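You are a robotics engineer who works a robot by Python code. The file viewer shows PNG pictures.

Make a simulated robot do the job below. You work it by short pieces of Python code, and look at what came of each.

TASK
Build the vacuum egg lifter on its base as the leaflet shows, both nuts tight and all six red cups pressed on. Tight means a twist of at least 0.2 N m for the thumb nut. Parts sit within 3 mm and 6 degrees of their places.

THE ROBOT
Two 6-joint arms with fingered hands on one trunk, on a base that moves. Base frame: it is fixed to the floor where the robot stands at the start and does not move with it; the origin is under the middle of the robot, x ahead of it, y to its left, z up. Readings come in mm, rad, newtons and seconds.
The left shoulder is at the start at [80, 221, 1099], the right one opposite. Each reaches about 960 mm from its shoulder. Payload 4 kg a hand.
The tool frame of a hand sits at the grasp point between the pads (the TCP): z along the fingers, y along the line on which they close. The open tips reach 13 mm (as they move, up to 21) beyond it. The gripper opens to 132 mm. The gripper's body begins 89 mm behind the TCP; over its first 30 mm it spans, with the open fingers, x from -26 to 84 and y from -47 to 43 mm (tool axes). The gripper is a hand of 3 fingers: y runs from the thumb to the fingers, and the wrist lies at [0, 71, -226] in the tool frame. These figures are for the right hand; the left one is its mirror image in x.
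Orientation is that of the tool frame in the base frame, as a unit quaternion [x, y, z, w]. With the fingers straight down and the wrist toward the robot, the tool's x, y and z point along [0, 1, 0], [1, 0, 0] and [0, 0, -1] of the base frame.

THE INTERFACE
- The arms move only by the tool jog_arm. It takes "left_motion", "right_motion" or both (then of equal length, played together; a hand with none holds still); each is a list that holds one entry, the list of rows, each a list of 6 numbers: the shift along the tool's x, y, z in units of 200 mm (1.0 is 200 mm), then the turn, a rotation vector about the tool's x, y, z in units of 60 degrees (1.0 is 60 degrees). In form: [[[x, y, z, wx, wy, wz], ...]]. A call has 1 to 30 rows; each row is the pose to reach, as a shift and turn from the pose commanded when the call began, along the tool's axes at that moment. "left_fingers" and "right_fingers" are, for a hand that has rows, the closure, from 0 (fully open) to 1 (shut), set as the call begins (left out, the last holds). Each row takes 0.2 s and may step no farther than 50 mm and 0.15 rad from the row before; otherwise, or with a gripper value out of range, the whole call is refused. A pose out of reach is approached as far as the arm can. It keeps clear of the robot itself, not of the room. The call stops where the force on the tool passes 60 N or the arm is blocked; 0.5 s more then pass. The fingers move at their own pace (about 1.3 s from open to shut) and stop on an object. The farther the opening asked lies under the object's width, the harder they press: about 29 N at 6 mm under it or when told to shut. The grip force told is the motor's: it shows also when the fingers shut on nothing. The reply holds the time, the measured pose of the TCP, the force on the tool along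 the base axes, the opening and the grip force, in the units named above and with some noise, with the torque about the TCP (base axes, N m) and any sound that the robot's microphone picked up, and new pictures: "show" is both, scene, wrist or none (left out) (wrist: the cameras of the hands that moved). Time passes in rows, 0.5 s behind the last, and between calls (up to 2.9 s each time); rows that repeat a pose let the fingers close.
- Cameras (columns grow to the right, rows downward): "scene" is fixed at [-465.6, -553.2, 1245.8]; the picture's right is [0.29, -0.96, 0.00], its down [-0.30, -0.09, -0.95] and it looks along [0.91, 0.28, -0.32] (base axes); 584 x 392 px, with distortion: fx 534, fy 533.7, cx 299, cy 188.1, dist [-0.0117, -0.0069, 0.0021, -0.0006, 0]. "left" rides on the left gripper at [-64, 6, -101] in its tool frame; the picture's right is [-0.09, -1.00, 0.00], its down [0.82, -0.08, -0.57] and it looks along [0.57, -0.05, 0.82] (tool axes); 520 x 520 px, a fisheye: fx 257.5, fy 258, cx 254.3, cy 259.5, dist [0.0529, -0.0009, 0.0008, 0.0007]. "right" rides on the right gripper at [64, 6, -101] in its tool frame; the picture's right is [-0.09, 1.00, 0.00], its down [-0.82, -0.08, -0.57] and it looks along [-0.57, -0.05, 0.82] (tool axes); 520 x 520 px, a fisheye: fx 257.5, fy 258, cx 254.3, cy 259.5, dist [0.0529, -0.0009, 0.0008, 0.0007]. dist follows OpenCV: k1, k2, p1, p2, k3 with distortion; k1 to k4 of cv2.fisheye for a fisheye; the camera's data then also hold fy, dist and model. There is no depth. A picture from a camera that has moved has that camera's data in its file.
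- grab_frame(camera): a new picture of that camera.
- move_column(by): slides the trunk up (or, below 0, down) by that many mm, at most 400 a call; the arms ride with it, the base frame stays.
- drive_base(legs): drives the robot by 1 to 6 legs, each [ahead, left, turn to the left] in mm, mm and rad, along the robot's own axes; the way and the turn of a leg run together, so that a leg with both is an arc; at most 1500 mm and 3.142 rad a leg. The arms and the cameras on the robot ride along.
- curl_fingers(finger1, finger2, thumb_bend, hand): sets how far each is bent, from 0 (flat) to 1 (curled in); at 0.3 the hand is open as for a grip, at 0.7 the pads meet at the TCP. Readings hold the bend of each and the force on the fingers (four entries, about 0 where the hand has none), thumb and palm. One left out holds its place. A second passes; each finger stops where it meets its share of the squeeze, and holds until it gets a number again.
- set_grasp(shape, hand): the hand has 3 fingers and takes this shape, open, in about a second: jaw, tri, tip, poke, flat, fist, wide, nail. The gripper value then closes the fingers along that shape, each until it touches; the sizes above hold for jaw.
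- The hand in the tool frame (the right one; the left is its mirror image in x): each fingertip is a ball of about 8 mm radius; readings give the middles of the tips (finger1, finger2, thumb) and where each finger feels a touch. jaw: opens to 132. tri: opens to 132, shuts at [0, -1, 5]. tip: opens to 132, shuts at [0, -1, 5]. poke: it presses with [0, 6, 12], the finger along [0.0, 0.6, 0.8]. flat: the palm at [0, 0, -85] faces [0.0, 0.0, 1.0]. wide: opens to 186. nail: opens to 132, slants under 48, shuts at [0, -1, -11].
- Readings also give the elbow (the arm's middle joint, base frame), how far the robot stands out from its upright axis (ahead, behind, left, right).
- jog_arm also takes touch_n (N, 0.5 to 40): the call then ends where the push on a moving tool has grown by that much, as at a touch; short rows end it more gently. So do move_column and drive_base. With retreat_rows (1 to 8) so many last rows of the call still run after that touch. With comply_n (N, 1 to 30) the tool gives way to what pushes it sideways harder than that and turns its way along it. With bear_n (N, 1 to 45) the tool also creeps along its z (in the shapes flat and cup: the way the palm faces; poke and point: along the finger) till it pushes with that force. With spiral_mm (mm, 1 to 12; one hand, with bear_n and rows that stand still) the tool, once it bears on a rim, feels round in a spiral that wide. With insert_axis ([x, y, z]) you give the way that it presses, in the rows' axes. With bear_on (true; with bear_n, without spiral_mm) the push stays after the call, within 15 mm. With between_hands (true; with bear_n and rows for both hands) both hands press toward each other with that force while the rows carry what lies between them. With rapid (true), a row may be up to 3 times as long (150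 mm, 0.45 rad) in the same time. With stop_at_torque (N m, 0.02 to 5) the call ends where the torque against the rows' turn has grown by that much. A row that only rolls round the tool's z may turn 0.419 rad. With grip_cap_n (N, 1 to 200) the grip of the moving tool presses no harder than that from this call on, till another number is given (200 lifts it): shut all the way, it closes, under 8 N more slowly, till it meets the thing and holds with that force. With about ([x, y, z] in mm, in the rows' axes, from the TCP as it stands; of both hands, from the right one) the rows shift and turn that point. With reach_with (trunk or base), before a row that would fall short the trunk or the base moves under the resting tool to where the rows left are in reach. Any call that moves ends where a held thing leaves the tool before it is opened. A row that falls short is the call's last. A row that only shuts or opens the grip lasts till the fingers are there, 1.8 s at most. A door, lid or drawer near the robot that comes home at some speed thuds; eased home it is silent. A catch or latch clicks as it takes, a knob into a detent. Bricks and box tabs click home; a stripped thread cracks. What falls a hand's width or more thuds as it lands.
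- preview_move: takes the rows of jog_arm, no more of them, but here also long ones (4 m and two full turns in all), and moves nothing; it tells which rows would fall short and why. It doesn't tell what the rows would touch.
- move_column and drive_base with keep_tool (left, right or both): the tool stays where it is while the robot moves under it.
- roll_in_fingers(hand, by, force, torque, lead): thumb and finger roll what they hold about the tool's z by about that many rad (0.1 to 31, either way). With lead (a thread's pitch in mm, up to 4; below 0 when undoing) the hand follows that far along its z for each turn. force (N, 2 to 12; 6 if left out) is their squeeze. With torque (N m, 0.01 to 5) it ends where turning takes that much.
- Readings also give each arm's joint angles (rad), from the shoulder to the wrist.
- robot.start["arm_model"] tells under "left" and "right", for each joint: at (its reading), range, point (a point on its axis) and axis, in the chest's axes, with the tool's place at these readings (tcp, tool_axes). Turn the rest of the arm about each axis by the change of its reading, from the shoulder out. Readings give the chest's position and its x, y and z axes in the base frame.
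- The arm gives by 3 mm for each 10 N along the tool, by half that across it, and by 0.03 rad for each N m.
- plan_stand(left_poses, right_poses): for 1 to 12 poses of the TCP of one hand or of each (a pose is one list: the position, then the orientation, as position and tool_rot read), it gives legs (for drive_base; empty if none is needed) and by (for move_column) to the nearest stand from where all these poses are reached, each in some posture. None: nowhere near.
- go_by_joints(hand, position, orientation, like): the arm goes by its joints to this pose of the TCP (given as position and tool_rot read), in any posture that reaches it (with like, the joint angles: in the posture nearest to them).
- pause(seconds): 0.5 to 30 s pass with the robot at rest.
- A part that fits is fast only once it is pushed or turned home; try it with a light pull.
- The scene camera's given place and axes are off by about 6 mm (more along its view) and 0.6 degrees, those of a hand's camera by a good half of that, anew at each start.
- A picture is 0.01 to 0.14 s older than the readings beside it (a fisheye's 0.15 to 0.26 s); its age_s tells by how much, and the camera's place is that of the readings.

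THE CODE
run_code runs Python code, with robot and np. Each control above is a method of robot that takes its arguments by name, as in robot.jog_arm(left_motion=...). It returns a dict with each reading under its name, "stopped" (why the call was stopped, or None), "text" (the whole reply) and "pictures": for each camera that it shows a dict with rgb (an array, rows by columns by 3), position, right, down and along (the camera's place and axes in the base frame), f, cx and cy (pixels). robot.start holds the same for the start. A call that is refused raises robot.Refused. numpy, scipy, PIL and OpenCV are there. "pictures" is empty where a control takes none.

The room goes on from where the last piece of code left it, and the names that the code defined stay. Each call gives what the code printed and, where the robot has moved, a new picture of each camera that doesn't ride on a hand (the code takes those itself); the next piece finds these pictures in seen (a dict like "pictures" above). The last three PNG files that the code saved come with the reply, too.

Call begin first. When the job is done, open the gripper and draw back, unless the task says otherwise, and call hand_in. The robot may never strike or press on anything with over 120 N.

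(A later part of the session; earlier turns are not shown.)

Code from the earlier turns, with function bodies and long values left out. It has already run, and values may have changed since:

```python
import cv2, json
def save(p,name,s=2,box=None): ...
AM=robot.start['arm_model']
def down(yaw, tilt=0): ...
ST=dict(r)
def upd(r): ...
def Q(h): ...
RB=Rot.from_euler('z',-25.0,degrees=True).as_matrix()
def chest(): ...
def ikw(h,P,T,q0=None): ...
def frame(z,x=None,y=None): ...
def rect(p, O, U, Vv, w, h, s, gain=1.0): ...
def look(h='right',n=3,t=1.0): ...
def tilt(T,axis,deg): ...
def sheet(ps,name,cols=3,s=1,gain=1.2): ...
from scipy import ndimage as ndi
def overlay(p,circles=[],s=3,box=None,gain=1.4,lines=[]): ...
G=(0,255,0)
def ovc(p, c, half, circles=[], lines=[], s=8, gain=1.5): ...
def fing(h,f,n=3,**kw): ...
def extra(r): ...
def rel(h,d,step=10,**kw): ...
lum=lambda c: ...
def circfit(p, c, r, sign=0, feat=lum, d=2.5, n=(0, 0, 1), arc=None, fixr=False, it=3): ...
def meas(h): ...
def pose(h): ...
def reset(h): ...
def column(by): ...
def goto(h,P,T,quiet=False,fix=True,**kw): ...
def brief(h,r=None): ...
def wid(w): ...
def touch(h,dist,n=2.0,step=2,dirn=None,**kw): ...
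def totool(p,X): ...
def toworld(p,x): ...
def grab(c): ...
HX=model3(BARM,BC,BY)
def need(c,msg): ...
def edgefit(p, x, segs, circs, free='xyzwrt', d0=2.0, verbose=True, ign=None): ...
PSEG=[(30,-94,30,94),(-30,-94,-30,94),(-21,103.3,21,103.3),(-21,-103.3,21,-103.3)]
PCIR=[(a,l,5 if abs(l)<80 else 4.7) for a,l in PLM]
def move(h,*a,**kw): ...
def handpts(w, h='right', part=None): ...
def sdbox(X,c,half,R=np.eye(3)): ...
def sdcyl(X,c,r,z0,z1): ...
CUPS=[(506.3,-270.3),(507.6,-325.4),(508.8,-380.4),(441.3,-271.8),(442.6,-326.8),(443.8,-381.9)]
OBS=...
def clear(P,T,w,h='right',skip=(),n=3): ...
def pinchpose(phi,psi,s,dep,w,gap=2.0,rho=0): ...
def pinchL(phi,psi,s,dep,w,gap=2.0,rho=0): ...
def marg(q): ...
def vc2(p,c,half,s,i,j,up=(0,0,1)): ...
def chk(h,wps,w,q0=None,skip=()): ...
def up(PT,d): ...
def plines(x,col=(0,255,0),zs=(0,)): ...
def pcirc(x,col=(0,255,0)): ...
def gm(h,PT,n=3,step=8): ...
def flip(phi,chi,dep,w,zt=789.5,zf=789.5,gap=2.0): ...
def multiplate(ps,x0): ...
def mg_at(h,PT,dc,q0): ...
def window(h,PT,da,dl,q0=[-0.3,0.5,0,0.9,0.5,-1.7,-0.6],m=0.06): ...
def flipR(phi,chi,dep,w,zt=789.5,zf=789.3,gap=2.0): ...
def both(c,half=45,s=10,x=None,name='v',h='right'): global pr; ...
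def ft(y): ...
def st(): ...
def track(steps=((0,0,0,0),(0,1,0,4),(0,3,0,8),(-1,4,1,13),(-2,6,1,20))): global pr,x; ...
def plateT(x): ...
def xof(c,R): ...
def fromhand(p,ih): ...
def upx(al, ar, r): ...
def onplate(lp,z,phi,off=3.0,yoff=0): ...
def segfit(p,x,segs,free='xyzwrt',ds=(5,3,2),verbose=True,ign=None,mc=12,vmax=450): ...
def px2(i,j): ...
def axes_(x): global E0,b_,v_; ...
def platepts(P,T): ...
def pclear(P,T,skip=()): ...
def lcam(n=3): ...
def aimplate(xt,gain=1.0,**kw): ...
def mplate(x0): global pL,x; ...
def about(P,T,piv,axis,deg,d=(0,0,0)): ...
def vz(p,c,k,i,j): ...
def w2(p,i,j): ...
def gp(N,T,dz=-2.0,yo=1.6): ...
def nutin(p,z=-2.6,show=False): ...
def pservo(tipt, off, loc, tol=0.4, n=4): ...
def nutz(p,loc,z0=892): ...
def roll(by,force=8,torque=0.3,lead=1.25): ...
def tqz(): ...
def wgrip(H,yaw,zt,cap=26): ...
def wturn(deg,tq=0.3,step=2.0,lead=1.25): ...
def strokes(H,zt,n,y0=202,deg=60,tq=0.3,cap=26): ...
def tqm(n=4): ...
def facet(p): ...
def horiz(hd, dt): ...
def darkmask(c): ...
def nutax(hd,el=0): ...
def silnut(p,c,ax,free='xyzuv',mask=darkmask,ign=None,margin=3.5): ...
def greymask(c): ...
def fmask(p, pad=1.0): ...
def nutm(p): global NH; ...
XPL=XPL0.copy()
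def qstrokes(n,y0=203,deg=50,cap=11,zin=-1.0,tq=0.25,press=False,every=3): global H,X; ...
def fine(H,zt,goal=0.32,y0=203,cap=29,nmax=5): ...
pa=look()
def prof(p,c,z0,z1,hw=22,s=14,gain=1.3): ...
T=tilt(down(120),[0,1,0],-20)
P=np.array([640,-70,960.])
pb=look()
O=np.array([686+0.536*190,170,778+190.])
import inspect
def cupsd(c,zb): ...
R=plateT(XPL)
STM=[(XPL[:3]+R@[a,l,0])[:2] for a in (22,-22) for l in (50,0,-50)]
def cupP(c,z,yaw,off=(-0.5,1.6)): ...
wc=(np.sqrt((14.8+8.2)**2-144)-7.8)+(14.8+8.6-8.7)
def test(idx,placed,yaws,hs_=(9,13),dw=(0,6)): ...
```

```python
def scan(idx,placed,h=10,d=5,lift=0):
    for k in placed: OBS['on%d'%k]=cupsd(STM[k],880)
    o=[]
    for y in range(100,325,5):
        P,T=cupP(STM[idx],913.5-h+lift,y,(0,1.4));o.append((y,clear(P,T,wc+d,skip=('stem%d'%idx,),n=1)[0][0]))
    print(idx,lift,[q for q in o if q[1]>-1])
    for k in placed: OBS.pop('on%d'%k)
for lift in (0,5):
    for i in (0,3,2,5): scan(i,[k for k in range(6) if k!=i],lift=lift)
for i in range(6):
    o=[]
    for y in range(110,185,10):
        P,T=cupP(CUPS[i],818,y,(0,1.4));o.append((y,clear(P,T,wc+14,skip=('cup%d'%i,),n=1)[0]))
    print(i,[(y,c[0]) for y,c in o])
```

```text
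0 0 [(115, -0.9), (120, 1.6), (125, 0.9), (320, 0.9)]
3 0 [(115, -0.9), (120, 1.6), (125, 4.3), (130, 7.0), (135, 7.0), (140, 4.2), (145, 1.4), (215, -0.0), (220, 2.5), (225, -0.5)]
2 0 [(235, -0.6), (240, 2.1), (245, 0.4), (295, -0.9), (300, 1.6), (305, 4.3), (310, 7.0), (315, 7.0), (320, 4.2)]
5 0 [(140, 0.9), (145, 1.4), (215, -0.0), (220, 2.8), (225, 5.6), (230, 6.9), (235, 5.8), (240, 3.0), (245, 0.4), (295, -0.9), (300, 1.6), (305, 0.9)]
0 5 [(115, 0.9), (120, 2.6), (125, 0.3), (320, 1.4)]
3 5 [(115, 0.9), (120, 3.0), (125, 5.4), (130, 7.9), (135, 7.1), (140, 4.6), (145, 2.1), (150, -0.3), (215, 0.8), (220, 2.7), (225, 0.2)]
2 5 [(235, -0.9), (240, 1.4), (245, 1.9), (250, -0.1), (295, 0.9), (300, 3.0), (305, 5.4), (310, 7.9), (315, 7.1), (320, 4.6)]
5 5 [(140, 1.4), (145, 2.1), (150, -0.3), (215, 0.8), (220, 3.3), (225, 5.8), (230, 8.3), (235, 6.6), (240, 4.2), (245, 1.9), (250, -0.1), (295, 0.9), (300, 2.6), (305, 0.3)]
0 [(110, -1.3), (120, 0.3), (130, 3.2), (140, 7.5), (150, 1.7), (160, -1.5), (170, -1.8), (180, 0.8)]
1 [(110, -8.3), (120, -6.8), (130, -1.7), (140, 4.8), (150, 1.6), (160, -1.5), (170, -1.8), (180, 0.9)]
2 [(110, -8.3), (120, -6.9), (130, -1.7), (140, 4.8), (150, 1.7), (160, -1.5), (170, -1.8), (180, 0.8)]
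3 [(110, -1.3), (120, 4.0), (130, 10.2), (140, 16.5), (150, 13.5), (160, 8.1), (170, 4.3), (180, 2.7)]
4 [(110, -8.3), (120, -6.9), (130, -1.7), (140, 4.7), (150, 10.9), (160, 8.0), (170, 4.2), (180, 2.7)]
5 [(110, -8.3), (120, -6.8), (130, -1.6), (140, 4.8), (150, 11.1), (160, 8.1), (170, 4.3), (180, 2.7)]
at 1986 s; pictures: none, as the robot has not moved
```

```python
Y=134
P0,T0=pose('right')
wps=[(P0,T0),(np.array([520,-230,975.]),down(Y)),cupP(CUPS[3],880,Y),cupP(CUPS[3],818,Y)]
q=chk('right',wps,wc+14,skip=('cup3',))
for i in range(6):
    chk('right',[cupP(CUPS[3],880,Y),cupP(CUPS[i],880,Y),cupP(CUPS[i],818,Y)],wc+14,q0=q,skip=('cup%d'%i,))
for i in range(6):
    chk('right',[cupP(CUPS[3],945,Y),cupP(STM[i],945,Y),cupP(STM[i],903,Y)],wc+6,q0=q,skip=('stem%d'%i,))
```

```text
to [ 520. -230.  975.] margin 0.03 [('nutR', (62.4, 'f1')), ('stem2', (70.3, 'f1')), ('stud1', (75.2, 'f1')), ('stem1', (85.3, 'f1'))]
to [ 442.05 -273.3   884.7 ] margin 0.03 [('bar', (42.5, 'f2')), ('cup4', (45.8, 't')), ('nutR', (51.1, 'f2')), ('cup0', (52.3, 't'))]
to [ 442.05 -273.3   822.7 ] margin 0.19 [('cup4', (12.2, 't')), ('rtray', (20.7, 'f1')), ('cup1', (23.1, 't')), ('cup0', (24.5, 't'))]
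to [ 507.05 -271.8   884.7 ] margin 0.18 [('bar', (33.4, 'f2')), ('cup3', (40.7, 'f1')), ('cup1', (43.0, 't')), ('nutR', (45.7, 'f2'))]
to [ 507.05 -271.8   822.7 ] margin 0.25 [('bar', (5.3, 'f2')), ('cup3', (10.9, 'f1')), ('cup1', (12.3, 't'))]
to [ 508.35 -326.9   884.7 ] margin 0.18 [('cup3', (40.7, 'f1')), ('cup0', (42.2, 'f2')), ('bar', (43.7, 'f2')), ('cup4', (44.0, 'f1'))]
to [ 508.35 -326.9   822.7 ] margin 0.32 [('cup0', (1.3, 'f2')), ('cup4', (10.9, 'f1')), ('cup2', (12.2, 't'))]
to [ 509.55 -381.9   884.7 ] margin 0.18 [('cup3', (40.7, 'f1')), ('cup4', (40.7, 'f1')), ('cup1', (41.1, 't')), ('bar', (45.1, 'f2'))]
to [ 509.55 -381.9   822.7 ] margin 0.40 [('cup1', (1.3, 'f2')), ('cup5', (10.9, 'f1')), ('cup4', (14.9, 'f1'))]
to [ 442.05 -273.3   884.7 ] margin 0.17 [('bar', (43.7, 'f2')), ('cup4', (45.8, 't')), ('cup0', (52.3, 't'))]
to [ 442.05 -273.3   822.7 ] margin 0.19 [('cup4', (12.2, 't')), ('rtray', (20.7, 'f1')), ('cup1', (23.1, 't')), ('cup0', (24.5, 't'))]
to [ 443.35 -328.3   884.7 ] margin 0.18 [('cup3', (40.7, 'f2')), ('cup5', (45.9, 't')), ('cup1', (48.4, 't'))]
to [ 443.35 -328.3   822.7 ] margin 0.27 [('cup3', (1.3, 'f2')), ('cup5', (12.3, 't')), ('cup2', (20.6, 't')), ('cup1', (25.1, 't'))]
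to [ 444.55 -383.4   884.7 ] margin 0.18 [('cup3', (40.7, 'f2')), ('cup4', (40.7, 'f2')), ('cup2', (48.4, 't'))]
to [ 444.55 -383.4   822.7 ] margin 0.35 [('cup4', (1.4, 'f2')), ('rtray', (20.7, 'f1')), ('cup2', (24.5, 't'))]
to [509.21 -24.81 949.7 ] margin -1.00 [('nutR', (38.7, 't')), ('nutL', (44.2, 'f2')), ('stem4', (44.3, 'f1')), ('stem5', (44.3, 'f2'))]
to [509.21 -24.81 907.7 ] margin 0.03 [('nutL', (6.0, 'f2')), ('stem3', (13.2, 'f1'))]
to [510.35 -74.8  949.7 ] margin -1.00 [('nutR', (38.8, 't')), ('stem5', (44.3, 'f1')), ('stem2', (44.6, 't')), ('stem4', (45.5, 'f1'))]
to [510.35 -74.8  907.7 ] margin 0.02 [('stem4', (13.2, 'f1')), ('stem0', (18.2, 'f2')), ('plate', (24.3, 'f1')), ('stem2', (27.1, 't'))]
to [ 511.48 -124.79  949.7 ] margin 0.00 [('nutR', (38.8, 'f2')), ('stem5', (45.2, 'f1')), ('stem1', (49.5, 'f2')), ('stud1', (50.2, 'f2'))]
to [ 511.48 -124.79  907.7 ] margin 0.03 [('stem5', (13.2, 'f1')), ('stem1', (18.2, 'f2')), ('nutR', (22.9, 't'))]
to [465.22 -25.81 949.7 ] margin -1.00 [('nutR', (38.8, 't')), ('stem5', (44.7, 't')), ('stem4', (45.9, 'f2')), ('nutL', (47.6, 'f2'))]
to [465.22 -25.81 907.7 ] margin -1.00 [('nutL', (14.5, 'f2')), ('stem0', (23.8, 't')), ('plate', (24.3, 'f2')), ('stem4', (27.1, 't'))]
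to [466.36 -75.8  949.7 ] margin -1.00 [('nutR', (38.7, 't')), ('stem5', (45.7, 't')), ('stud1', (49.3, 't')), ('stem3', (49.5, 'f2'))]
to [466.36 -75.8  907.7 ] margin -1.00 [('stem3', (18.2, 'f2')), ('stem1', (23.8, 't')), ('plate', (24.3, 'f2')), ('stem5', (27.1, 't'))]
to [ 467.49 -125.78  949.7 ] margin -1.00 [('nutR', (38.7, 't')), ('stud1', (48.7, 't')), ('stem4', (49.5, 'f2')), ('plate', (69.0, 'f2'))]
to [ 467.49 -125.78  907.7 ] margin -1.00 [('nutR', (1.2, 't')), ('stud1', (12.9, 't')), ('stem4', (18.2, 'f2'))]
at 1986 s; pictures: none, as the robot has not moved
```

```python
print(np.array(AM['right']['range']), chest()[0])
rg_=np.array(AM['right']['range'])
def marg(P,T,dc,q0):
    q,e=ikw('right',np.array(P)-dc,T,q0);m=np.minimum(q-rg_[:,0],rg_[:,1]-q);m[2]=9
    return (round(float(m.min()),2) if e<3e-3 else -1),int(m.argmin())+1,q
q0=Q('right');print(q0)
tg=[cupP(STM[i],z,Y) for i in (0,3,5) for z in (903,945)]+[cupP(CUPS[i],z,Y) for i in (2,3) for z in (818,945)]
for da in (0,-60):
  for dl in (0,80,160):
    for dz in (0,100,200):
        o=[marg(P,T,np.array([da,dl,dz]),q0)[:2] for P,T in tg];print(da,dl,dz,min(o),o[3],o[6])
```

```text
[[-1.87  1.87]
 [-1.15  2.16]
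 [ 0.    0.  ]
 [ 0.03  2.57]
 [-2.86  2.86]
 [-2.01  2.01]
 [-3.    3.  ]] [  50.55 -199.75 1373.3 ]
[-0.81  0.59  0.    1.31 -0.94 -1.77 -1.45]
0 0 0 (-1, 6) (-1, 6) (0.54, 6)
0 0 100 (0.15, 6) (0.15, 6) (0.77, 6)
0 0 200 (0.37, 6) (0.38, 6) (1.02, 6)
0 80 0 (-1, 6) (-1, 6) (0.62, 4)
0 80 100 (0.14, 6) (0.14, 6) (0.85, 7)
0 80 200 (0.36, 6) (0.36, 6) (1.06, 7)
0 160 0 (-1, 6) (-1, 6) (0.47, 7)
0 160 100 (0.18, 6) (0.18, 6) (0.61, 7)
0 160 200 (0.4, 6) (0.4, 6) (0.81, 7)
-60 0 0 (0.05, 6) (0.05, 6) (0.57, 6)
-60 0 100 (0.24, 6) (0.25, 6) (0.81, 6)
-60 0 200 (-1, 4) (0.51, 6) (0.98, 4)
-60 80 0 (0.04, 6) (0.04, 6) (0.67, 6)
-60 80 100 (0.24, 6) (0.24, 6) (0.85, 7)
-60 80 200 (0.46, 6) (0.46, 6) (1.03, 4)
-60 160 0 (0.06, 6) (0.06, 6) (0.51, 7)
-60 160 100 (0.27, 6) (0.27, 6) (0.65, 7)
-60 160 200 (0.49, 6) (0.49, 6) (0.88, 7)
at 1986 s; pictures: none, as the robot has not moved
```

```python
p=grab('scene');save(p,'sc.png',2)
```

```text
at 1986 s; pictures: sc.png.png
```

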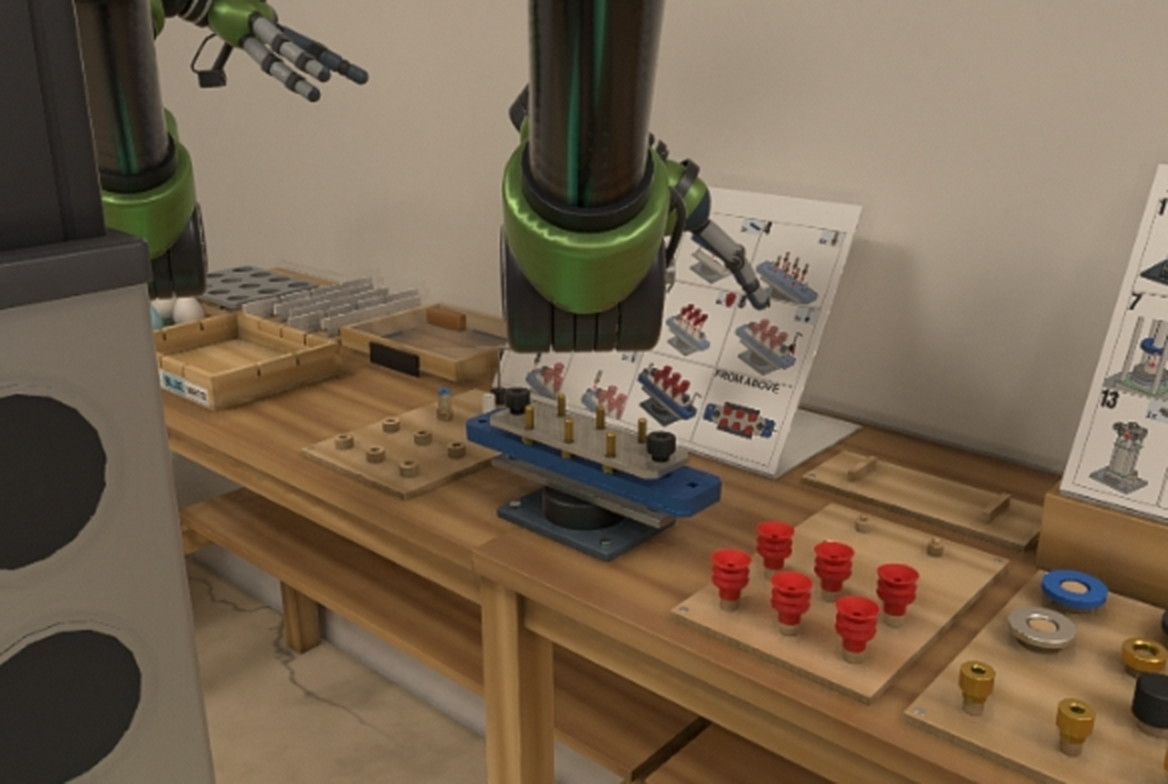

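```python
column(180);brief('right');print(chest()[0])
P0,T0=pose('right')
wps=[(P0,T0),(np.array([500,-250,1000.]),down(Y)),cupP(CUPS[3],865,Y)]
q=chk('right',wps,wc+14)
for w_ in wps[1:]: move('right',*w_,step=25,quiet=True)
fing('right',wid(wc+16),n=6,grip_cap_n=5)
goto('right',*wps[-1]);p=look();save(p,'w',2);print(Q('right'))
```

```text
r P [ 640.12  -66.84 1140.4 ] yaw 118.9 z [0.343, 0.003, -0.939] F [-0.45  0.01  1.  ] w 131.6 g 0.0 
[  50.46 -199.79 1552.7 ]
to [ 500. -250. 1000.] margin 0.23 [('nutR', (100.1, 'f2')), ('stud1', (113.2, 'f2')), ('stem2', (147.9, 'f1')), ('stem1', (183.5, 'f1'))]
to [ 442.05 -273.3   869.7 ] margin 0.36 [('cup3', (29.0, 'f2')), ('bar', (37.5, 'f2')), ('plate', (61.9, 'f2')), ('nutR', (63.9, 'f2'))]
r P [ 440.95 -272.92  868.8 ] yaw 133.8 z [-0.004, -0.005, -1.0] F [-0.58  0.06 -0.3 ] w 42.2 g 0.1 
[-0.65 -0.1   0.    1.55 -0.7  -1.41 -1.58]
at 2001 s; pictures: scene, w.png
```

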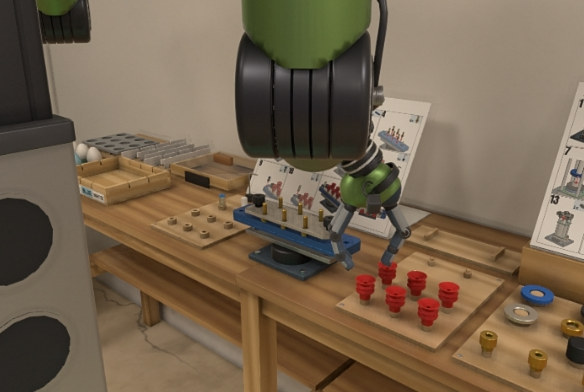

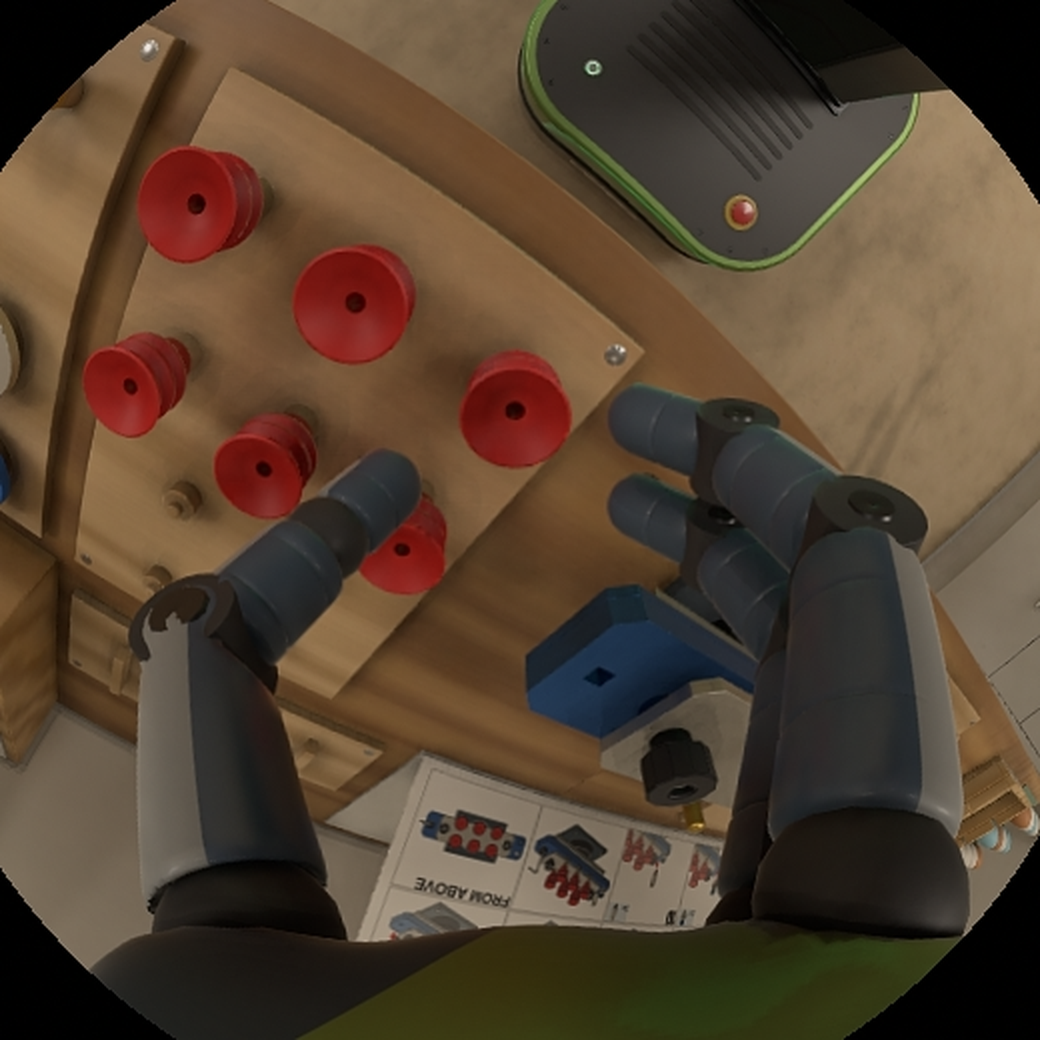

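```python
red=lambda c:(c[...,0].astype(float)-1.3*c[...,1])
def cupfit(p,c,z,v=True):
    c1,r1,e1=circfit(p,[c[0],c[1],z],16,-1,red,d=3,arc=(0,95))
    c2,r2,e2=circfit(p,[c1[0],c1[1],z-5],2.8,1,lum,d=2)
    if v: print('rim',c1,r1,e1,'hole',c2,r2,e2)
    return c1,c2
ims=[]
for i in (3,4,5,1):
    c1,c2=cupfit(p,CUPS[i],828)
    ims.append(ovc(p,c1,25,[(c1,16,(0,0,1),G),(c2,2.8,(0,0,1),G)],s=9))
sheet(ims,'c',2,gain=1)
```

```text
rim [ 442.23 -272.88  828.  ] 16.17 0.11 hole [ 441.94 -273.08  823.  ] 2.95 0.06
rim [ 443.64 -328.5   828.  ] 16.1 0.09 hole [ 443.14 -328.35  823.  ] 2.93 0.05
rim [ 444.8  -384.05  828.  ] 16.15 0.1 hole [ 444.46 -383.52  823.  ] 2.94 0.04
rim [ 509.33 -326.95  828.  ] 16.06 0.14 hole [ 508.49 -326.98  823.  ] 2.9 0.08
at 2001 s; pictures: c.png
```

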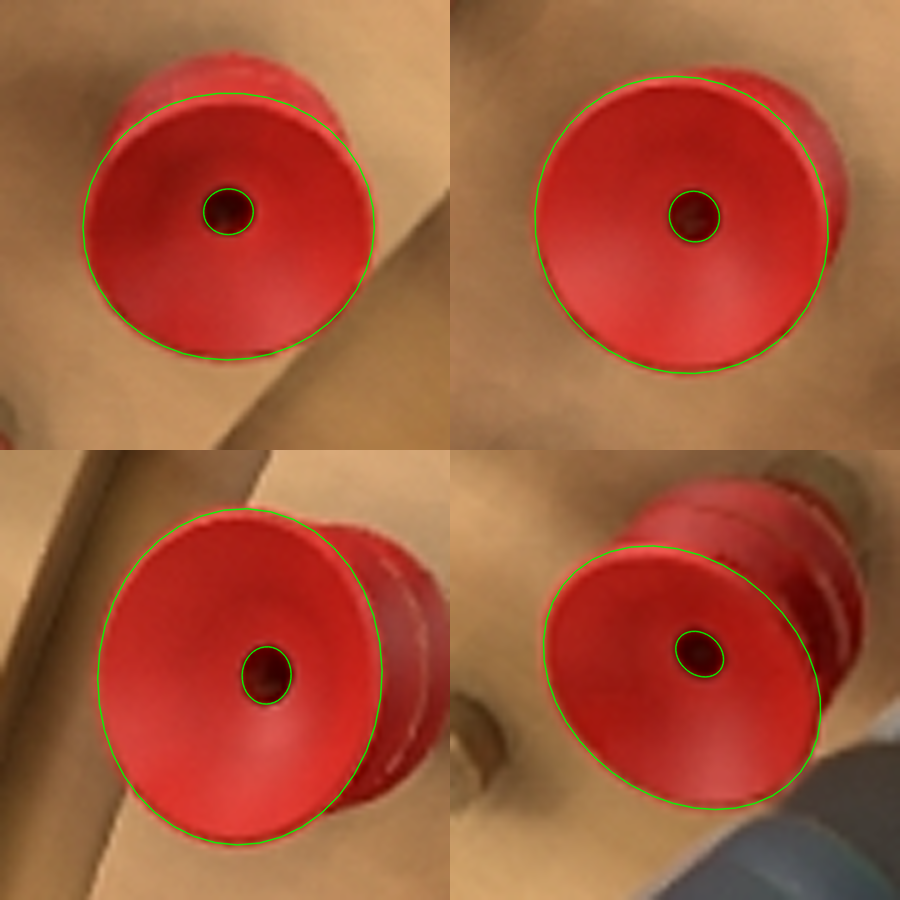

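```python
c1,c2=cupfit(p,CUPS[3],828)
gm('right',cupP(c1,843,Y),n=3)
p=look(t=0.5);c1,c2=cupfit(p,c1,828)
gm('right',cupP(c1,815.5,Y),n=3,step=5)
p=look(t=0.5);c1,c2=cupfit(p,c1,828);print('tool',totool(p,c1),totool(p,c2))
save(p,'w',2)
```

```text
rim [ 442.23 -272.88  828.  ] 16.17 0.11 hole [ 441.94 -273.08  823.  ] 2.95 0.06
r P [ 441.79 -274.95  848.6 ] yaw 133.8 z [0.002, 0.001, -1.0] F [-0.01 -0.45 -0.7 ] w 42.2 g 0.0 
rim [ 442.54 -272.76  828.  ] 16.06 0.07 hole [ 442.1  -273.11  823.  ] 2.96 0.05
r P [ 443.29 -274.14  820.1 ] yaw 134.2 z [-0.002, -0.001, -1.0] F [-0.69  0.78  0.2 ] w 42.2 g 0.1 
rim [ 442.05 -272.82  828.  ] 16.17 0.07 hole [ 441.57 -273.3   823.  ] 2.95 0.05
tool [-0.32  1.07 -7.95] [ 0.36  1.06 -2.95]
at 2007 s; pictures: scene, w.png
```

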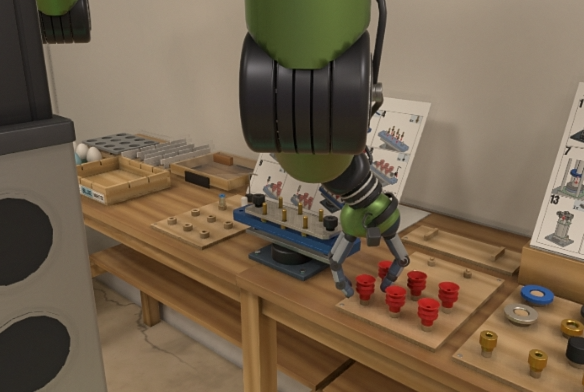

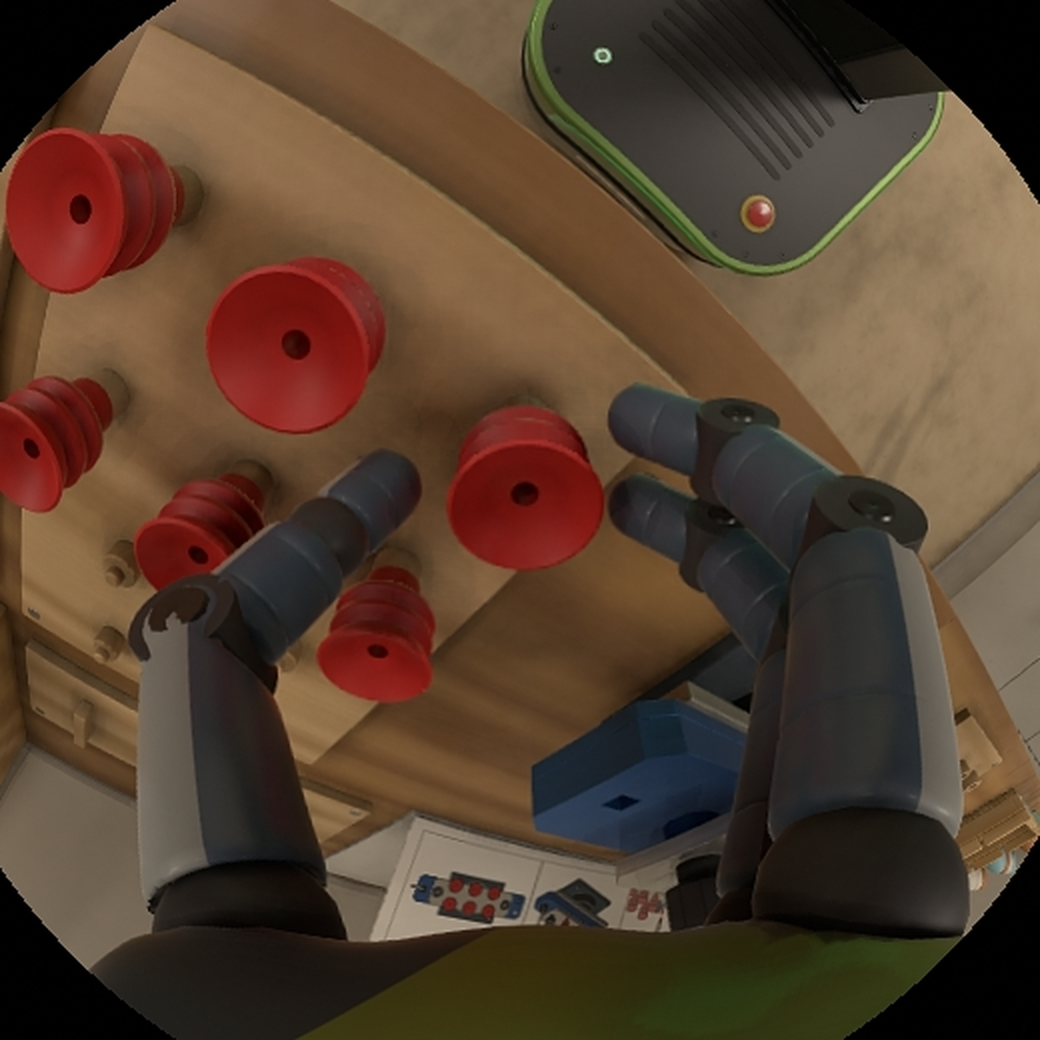

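```python
r=fing('right',1,n=8,grip_cap_n=5);brief('right',r)
r=fing('right',1,n=4,grip_cap_n=10);brief('right',r);print(ST['right_fingertips'])
print([l for l in r['text'].split('\n') if 'touch' in l or 'finger' in l and l.startswith('right')])
p=look(t=0.5);c1,c2=cupfit(p,c1,828);print('tool',totool(p,c1),totool(p,c2))
save(ovc(p,c1,40,[(c1,16,(0,0,1),G),(c2,2.8,(0,0,1),G)],s=10),'w',1)
```

```text
r P [ 443.29 -274.14  820.1 ] yaw 134.2 z [-0.002, -0.001, -1.0] F [-0.28 -0.35  0.2 ] w 22.3 g 4.0 []
r P [ 443.29 -274.14  820.1 ] yaw 134.2 z [-0.002, -0.001, -1.0] F [ 0.66 -0.47 -0.3 ] w 21.5 g 8.6 []
[[11.6, 19.9, 4.5], [-11.9, 19.0, 6.6], [0.6, -19.0, 4.6]]
['right_finger forces: [4.1, 4.2, 0.1, 0.0, 8.3, 0.0]', 'right_fingertips: [[11.6, 19.9, 4.5], [-11.9, 19.0, 6.6], [0.6, -19.0, 4.6]]', 'right_touch: [[8.0, 15.8, 5.3], [-8.2, 13.3, 4.4], [-0.6, -11.4, 4.6]]']
rim [ 442.32 -272.25  828.  ] 16.37 0.07 hole [ 441.87 -272.59  823.  ] 2.95 0.03
tool [-0.9   1.29 -7.95] [-0.35  1.36 -2.95]
at 2011 s; pictures: scene, w.png
```

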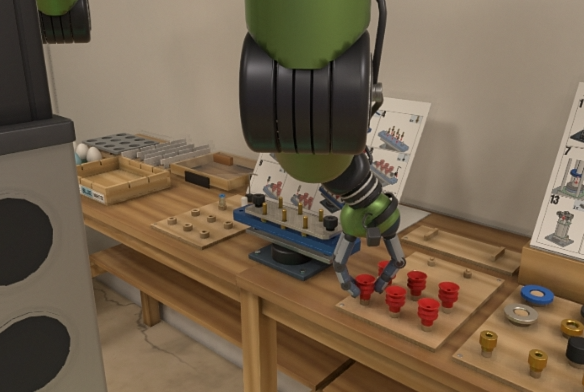

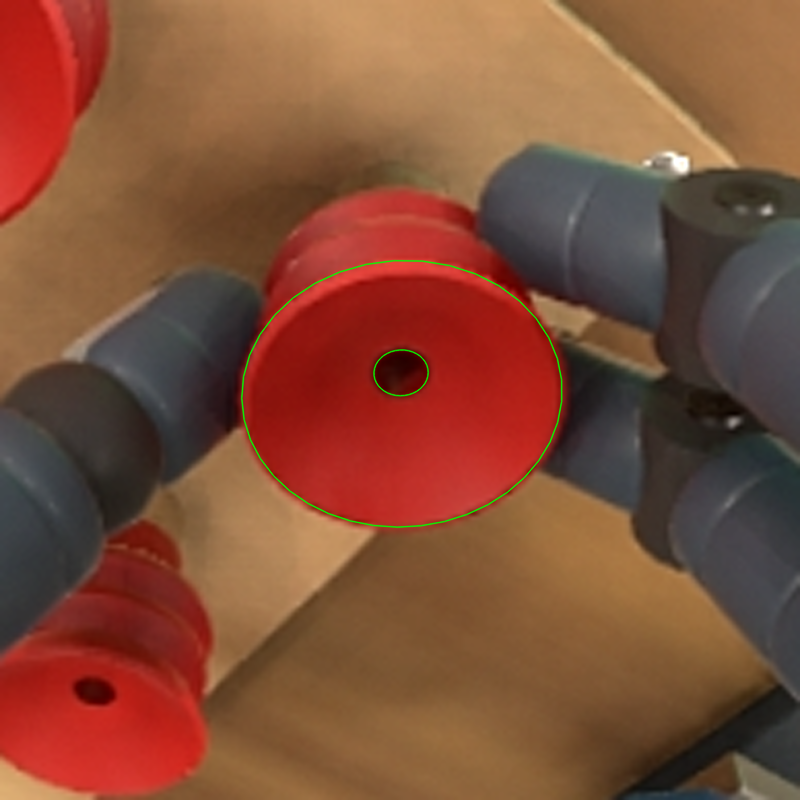

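```python
r=touch('right',24,n=6,step=3,dirn=[0,0,1]);need(not r['stopped'],'lift')
rel('right',[0,0,30],quiet=True)
p=look(t=0.6)
def held(p,v=True):
    P,T=p['pose'];n=-T[:,2]
    c=toworld(p,[-0.5,1.4,-8]);c1,r1,e1=circfit(p,c,16,-1,red,d=3,n=n,arc=(0,95));c2,r2,e2=circfit(p,c1-5*n,2.8,1,lum,d=2,n=n)
    if v: print('held rim',totool(p,c1),r1,e1,'hole',totool(p,c2),r2,e2)
    return totool(p,c1),totool(p,c2)
t1,t2=held(p);brief('right');print(ST['right_fingertips'])
P,T=p['pose'];n=-T[:,2];b=toworld(p,t2)
cir=[(toworld(p,t1),16,n,G),(b,2.8,n,G),(b-4*n,14.8,n,(255,255,0)),(b-11.5*n,14.8,n,(255,255,0)),(b-28.5*n,8.7,n,(0,255,255))]
sheet([ovc(p,b,40,cir,s=8),ovc(p,b,40,[],s=8)],'w',2,gain=1)
```

```text
r P [ 443.97 -273.94  844.9 ] yaw 134.2 z [-0.002, -0.001, -1.0] F [-0.16  0.59 -0.4 ] w 21.5 g 8.2 []
held rim [-0.76  0.54 -8.  ] 16.31 0.1 hole [-0.17  0.53 -3.  ] 2.98 0.05
r P [ 442.78 -274.71  875.3 ] yaw 134.2 z [-0.002, -0.001, -1.0] F [ 0.08 -0.4   0.2 ] w 20.9 g 6.7 
[[12.8, 18.9, 4.5], [-12.4, 18.8, 4.8], [0.6, -19.7, 4.1]]
at 2014 s; pictures: scene, w.png
```

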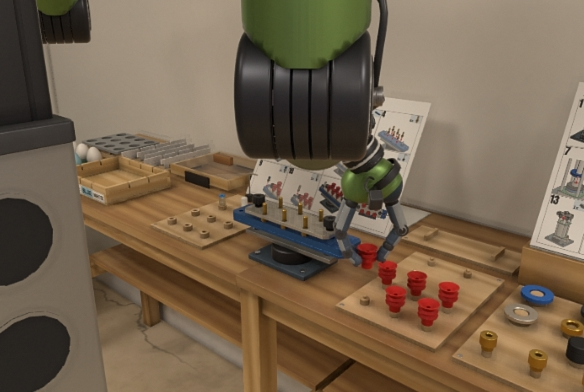

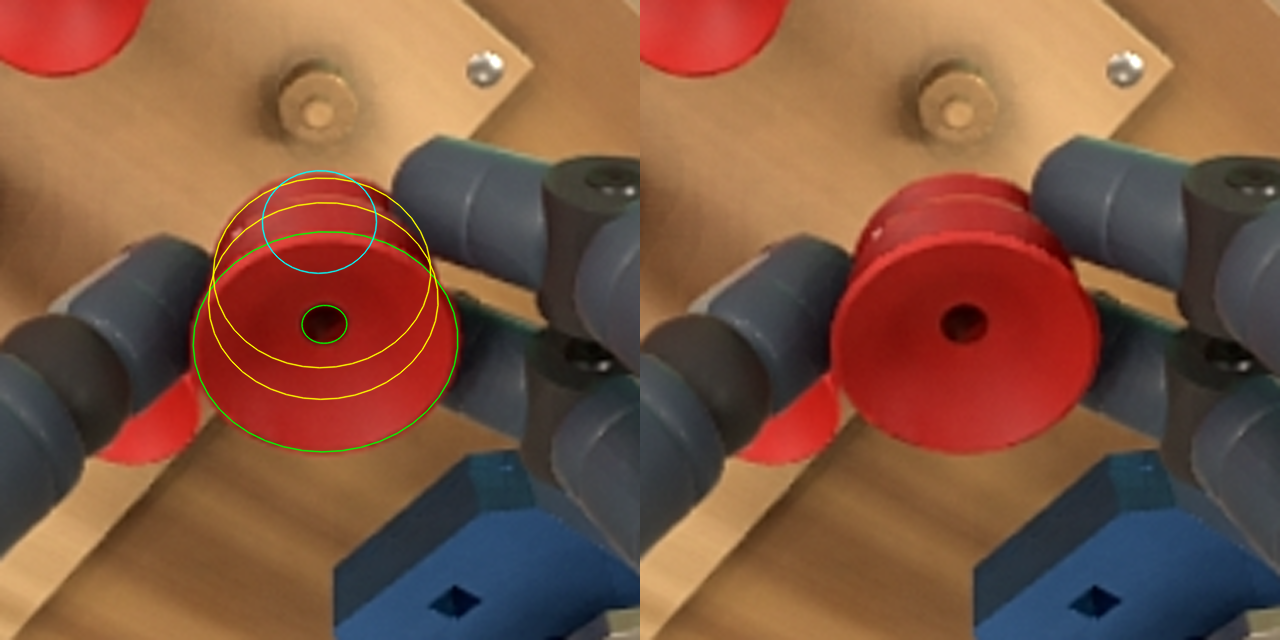

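```python
OBS.pop('cup3')
LOC=[np.array([a,l,0.]) for a in (22,-22) for l in (50,0,-50)]
def redmask(c):
    c=c.astype(float);return (c[...,0]>2.3*c[...,1])&(c[...,0]>50)
def pfit(p,v=False):
    ign=ndi.binary_dilation(redmask(p['rgb']),iterations=4)|fmask(p,2.0)
    return edgefit(p,XPL,PSEG,PCIR,free='xyzw',d0=3,verbose=v,ign=ign)
def cservo(tipt,off,loc,tol=0.4,n=4):
    for k in range(n):
        p=look(t=0.8,n=2);xp=pfit(p);H=xp[:3]+plateT(xp)@loc;d=H+off-toworld(p,tipt);print('  plate',xp[:4],'need',d)
        if np.linalg.norm(d[:2])<tol and abs(d[2])<1.5: break
        if k<n-1: rel('right',d*0.85,quiet=True)
    return p,H,xp
TIP=np.array([0.2,0.5,24])
P,T=pose('right');T=down(Y)
move('right',[P[0],P[1],950],T,step=15,quiet=True)
move('right',np.r_[STM[2],926]-T@TIP,T,step=15,quiet=True)
gm('right',(np.r_[STM[2],903]-T@TIP,T))
p,H,xp=cservo(TIP,np.array([0,0,34.]),LOC[2]);held(p)
im=overlay(p,pcirc(xp),2,None,1.3,plines(xp));save(im,'w',1)
```

```text
r P [ 512.46 -123.39  926.  ] yaw 134.2 z [-0.0, 0.007, -1.0] F [-0.35  0.28  0.3 ] w 20.9 g 6.9 
  plate [486.84 -74.39 866.84   1.19] need [-1.22 -1.31 -1.94]
  plate [486.55 -74.14 866.57   1.25] need [-0.03 -0.25 -1.23]
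held rim [-0.8   0.58 -8.  ] 16.26 0.1 hole [-0.22  0.51 -3.  ] 3.01 0.05
at 2023 s; pictures: scene, w.png
```

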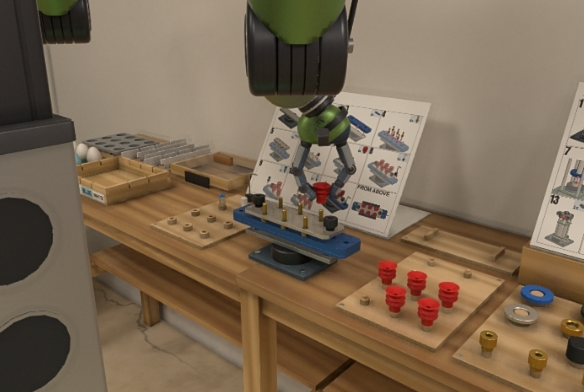

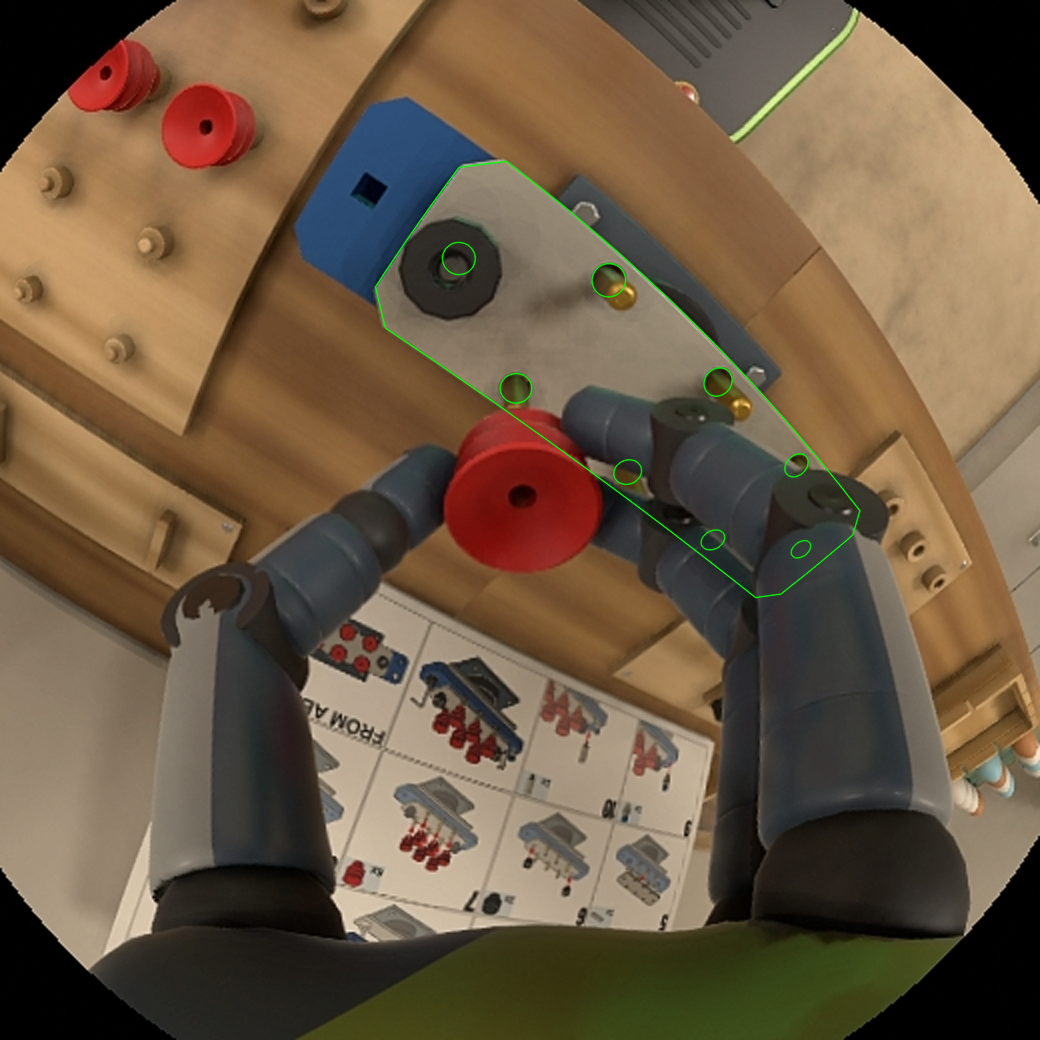

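```python
def cstate(i,t=0.5):
    p=look(t=t,n=2);xp=pfit(p);H=xp[:3]+plateT(xp)@LOC[i];t1,t2=held(p)
    print('  tip-hole',toworld(p,TIP)-H,'F',RB.T@np.array(ST['right_wrist_force']),'w',ST['right_width'],ST['right_gripper_force']);return p,H
r=touch('right',26,n=2,step=1)
p,H=cstate(2)
save(ovc(p,H+[0,0,25],45,[],s=8),'w',1)
```

```text
r P [ 510.8  -125.26  910.3 ] yaw 134.2 z [-0.0, 0.007, -1.0] F [ 0.71 -0.33 -0.1 ] w 20.4 g 7.9 ["stopped in row 19 (right hand): the force on the tool changed by as much as was asked; the commanded pose now lies on the row's line, as far along as the tool got"]
held rim [-0.88  0.28 -8.  ] 16.26 0.09 hole [-0.05  0.31 -3.  ] 3.04 0.05
  tip-hole [ 0.05 -0.7  18.88] F [-0.27 -0.13 -0.6 ] w 21.7 6.7
at 2028 s; pictures: scene, w.png
```

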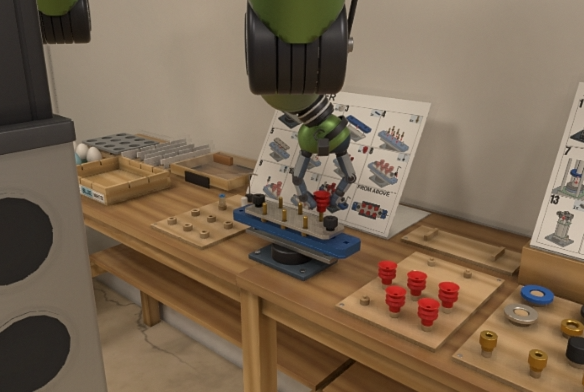

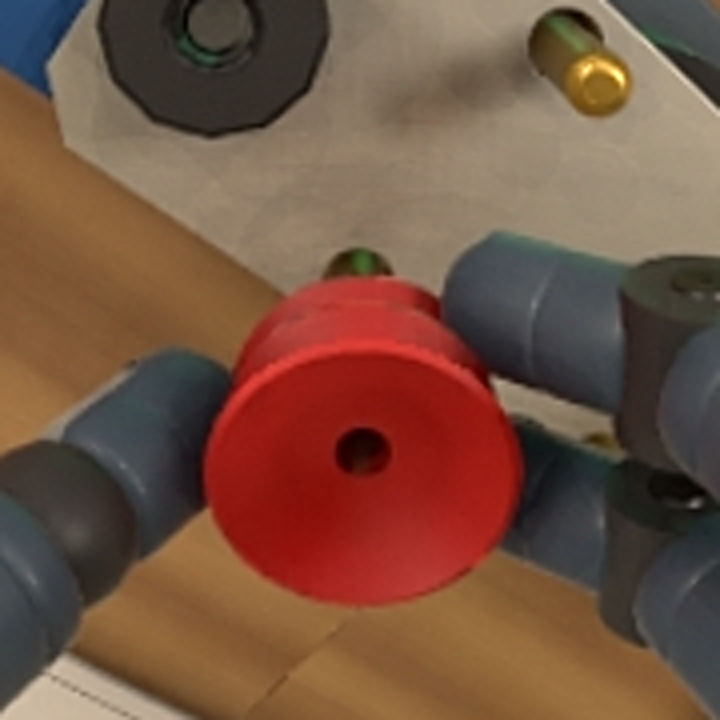

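```python
def Fb(): return RB.T@np.array(ST['right_wrist_force'])
def pstep(d,n=3):
    r=upd(robot.jog_arm(right_motion=[[[0,0,d/200,0,0,0]]*n]));return r
for k in range(6):
    r=pstep(1.0,4);P,T=meas('right');print(k,P,Fb(),ST['right_width'],extra(r))
    if Fb()[2]>6: break
reset('right');p,H=cstate(2)
```

```text
0 [ 510.57 -125.48  909.9 ] [1.35 0.41 0.1 ] 21.7 []
1 [ 510.89 -125.22  908.  ] [1.09 0.73 0.4 ] 21.7 []
2 [ 510.05 -124.84  908.2 ] [ 1.58 -1.03 -0.1 ] 21.7 []
3 [ 510.58 -125.03  906.8 ] [1.3  0.05 0.8 ] 22.3 []
4 [ 511.07 -123.48  905.4 ] [0.05 0.13 0.8 ] 21.7 []
5 [ 510.79 -123.83  905.2 ] [0.6  0.83 0.3 ] 21.7 []
held rim [-1.05  0.7  -8.  ] 16.33 0.07 hole [-0.24  0.7  -3.  ] 3.04 0.05
  tip-hole [-0.14 -0.16 13.82] F [1.77 0.94 0.1 ] w 21.7 8.3
at 2034 s; pictures: scene
```

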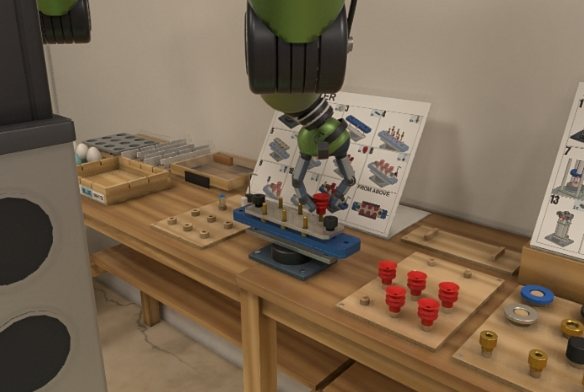

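```python
for k in range(8):
    r=pstep(1.0,4);P,T=meas('right');print(k,P,Fb(),ST['right_width'],extra(r))
    if Fb()[2]>6: break
reset('right');p,H=cstate(2);save(ovc(p,H+[0,0,25],45,[],s=8),'w',1)
```

```text
0 [ 510.86 -124.46  902.5 ] [-0.42 -0.53  0.4 ] 21.7 []
1 [ 510.62 -125.35  901.9 ] [ 0.39 -0.59  0.7 ] 21.7 []
2 [ 511.52 -123.49  901.7 ] [-0.15 -0.4  -0.1 ] 21.7 []
3 [ 510.84 -123.7   900.7 ] [-0.15 -0.4   0.4 ] 21.7 []
4 [ 511.35 -124.56  899.6 ] [-0.24 -0.44  0.5 ] 21.7 []
5 [ 511.82 -123.68  899.8 ] [-1.24  0.53  4.8 ] 21.7 ['heard: snap']
6 [ 511.82 -123.68  899.5 ] [0.1  0.49 5.5 ] 22.4 []
7 [ 511.49 -122.96  899.8 ] [-0.63 -0.3   8.7 ] 22.3 []
held rim [-1.74  0.63 -8.  ] 16.57 0.06 hole [-1.14  0.65 -3.  ] 3.04 0.05
  tip-hole [ 0.77 -0.07  7.97] F [-1.37 -0.86  7.8 ] w 22.3 10.5
at 2042 s; pictures: scene, w.png
```

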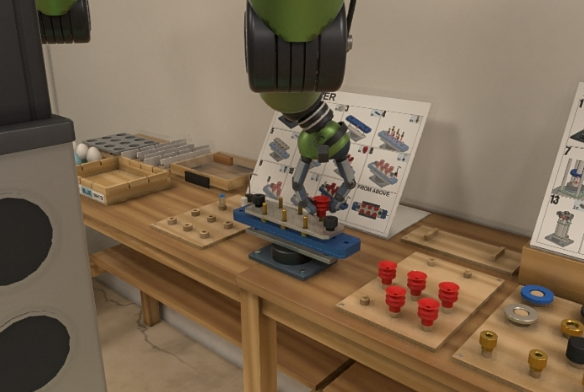

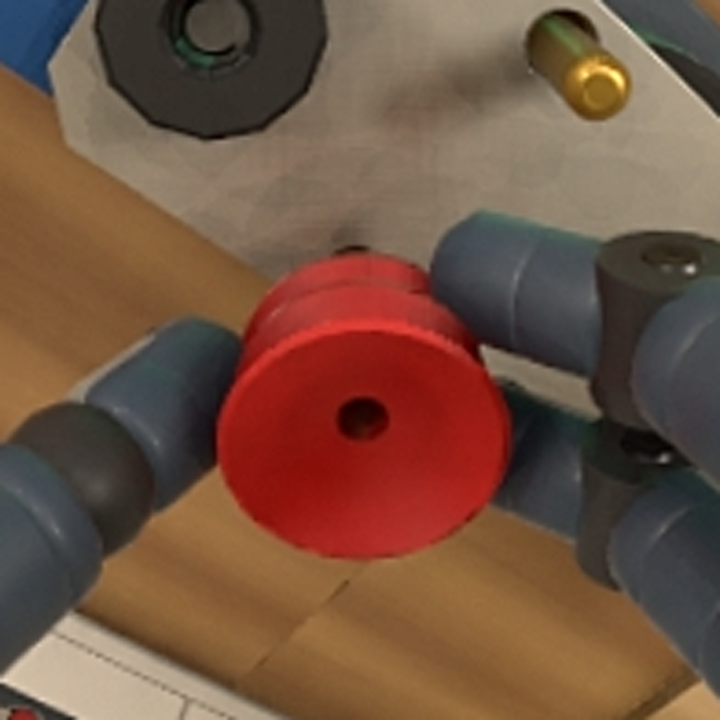

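```python
for k in range(8):
    r=pstep(-1.0,3);P,T=meas('right');print(k,P,Fb(),ST['right_width'],extra(r))
    if Fb()[2]<-2: break
r=pstep(0.7,3);print(Fb())
r=fing('right',wid(wc+7),n=6);reset('right');brief('right',r)
p=look(t=0.5,n=2);xp=pfit(p);H=xp[:3]+plateT(xp)@LOC[2]
t1,t2=held(p);print('rim-hole',toworld(p,t1)-H)
r=touch('right',36,n=3,step=4,dirn=[0,0,1]);need(not r['stopped'],'up')
p=look(t=0.5,n=2);save(p,'w',2)
```

```text
0 [ 511.27 -122.73  900.  ] [ 1.03 -1.73  5.9 ] 22.3 []
1 [ 511.35 -122.91  900.2 ] [ 0.86 -1.14  3.2 ] 22.3 []
2 [ 511.35 -122.91  900.3 ] [-0.15 -0.4   2.7 ] 22.3 []
3 [ 510.63 -124.68  899.3 ] [ 0.   0.  -0.6] 22.0 []
4 [ 510.63 -124.68  899.7 ] [ 0.6   0.61 -3.5 ] 21.8 []
[ 0.18 -0.14 -2.4 ]
r P [ 510.41 -124.67  899.2 ] yaw 134.1 z [0.0, 0.01, -1.0] F [ 0.45 -0.01 -0.3 ] w 32.7 g 0.1 []
held rim [-1.97  0.62 -8.  ] 16.43 0.07 hole [-1.37  0.62 -3.  ] 3.02 0.05
rim-hole [ 1.55  0.94 40.77]
r P [ 510.84 -125.35  936.8 ] yaw 134.1 z [0.0, 0.01, -1.0] F [ 0.15  0.4  -0.3 ] w 32.7 g 0.1 []
at 2051 s; pictures: scene, w.png
```

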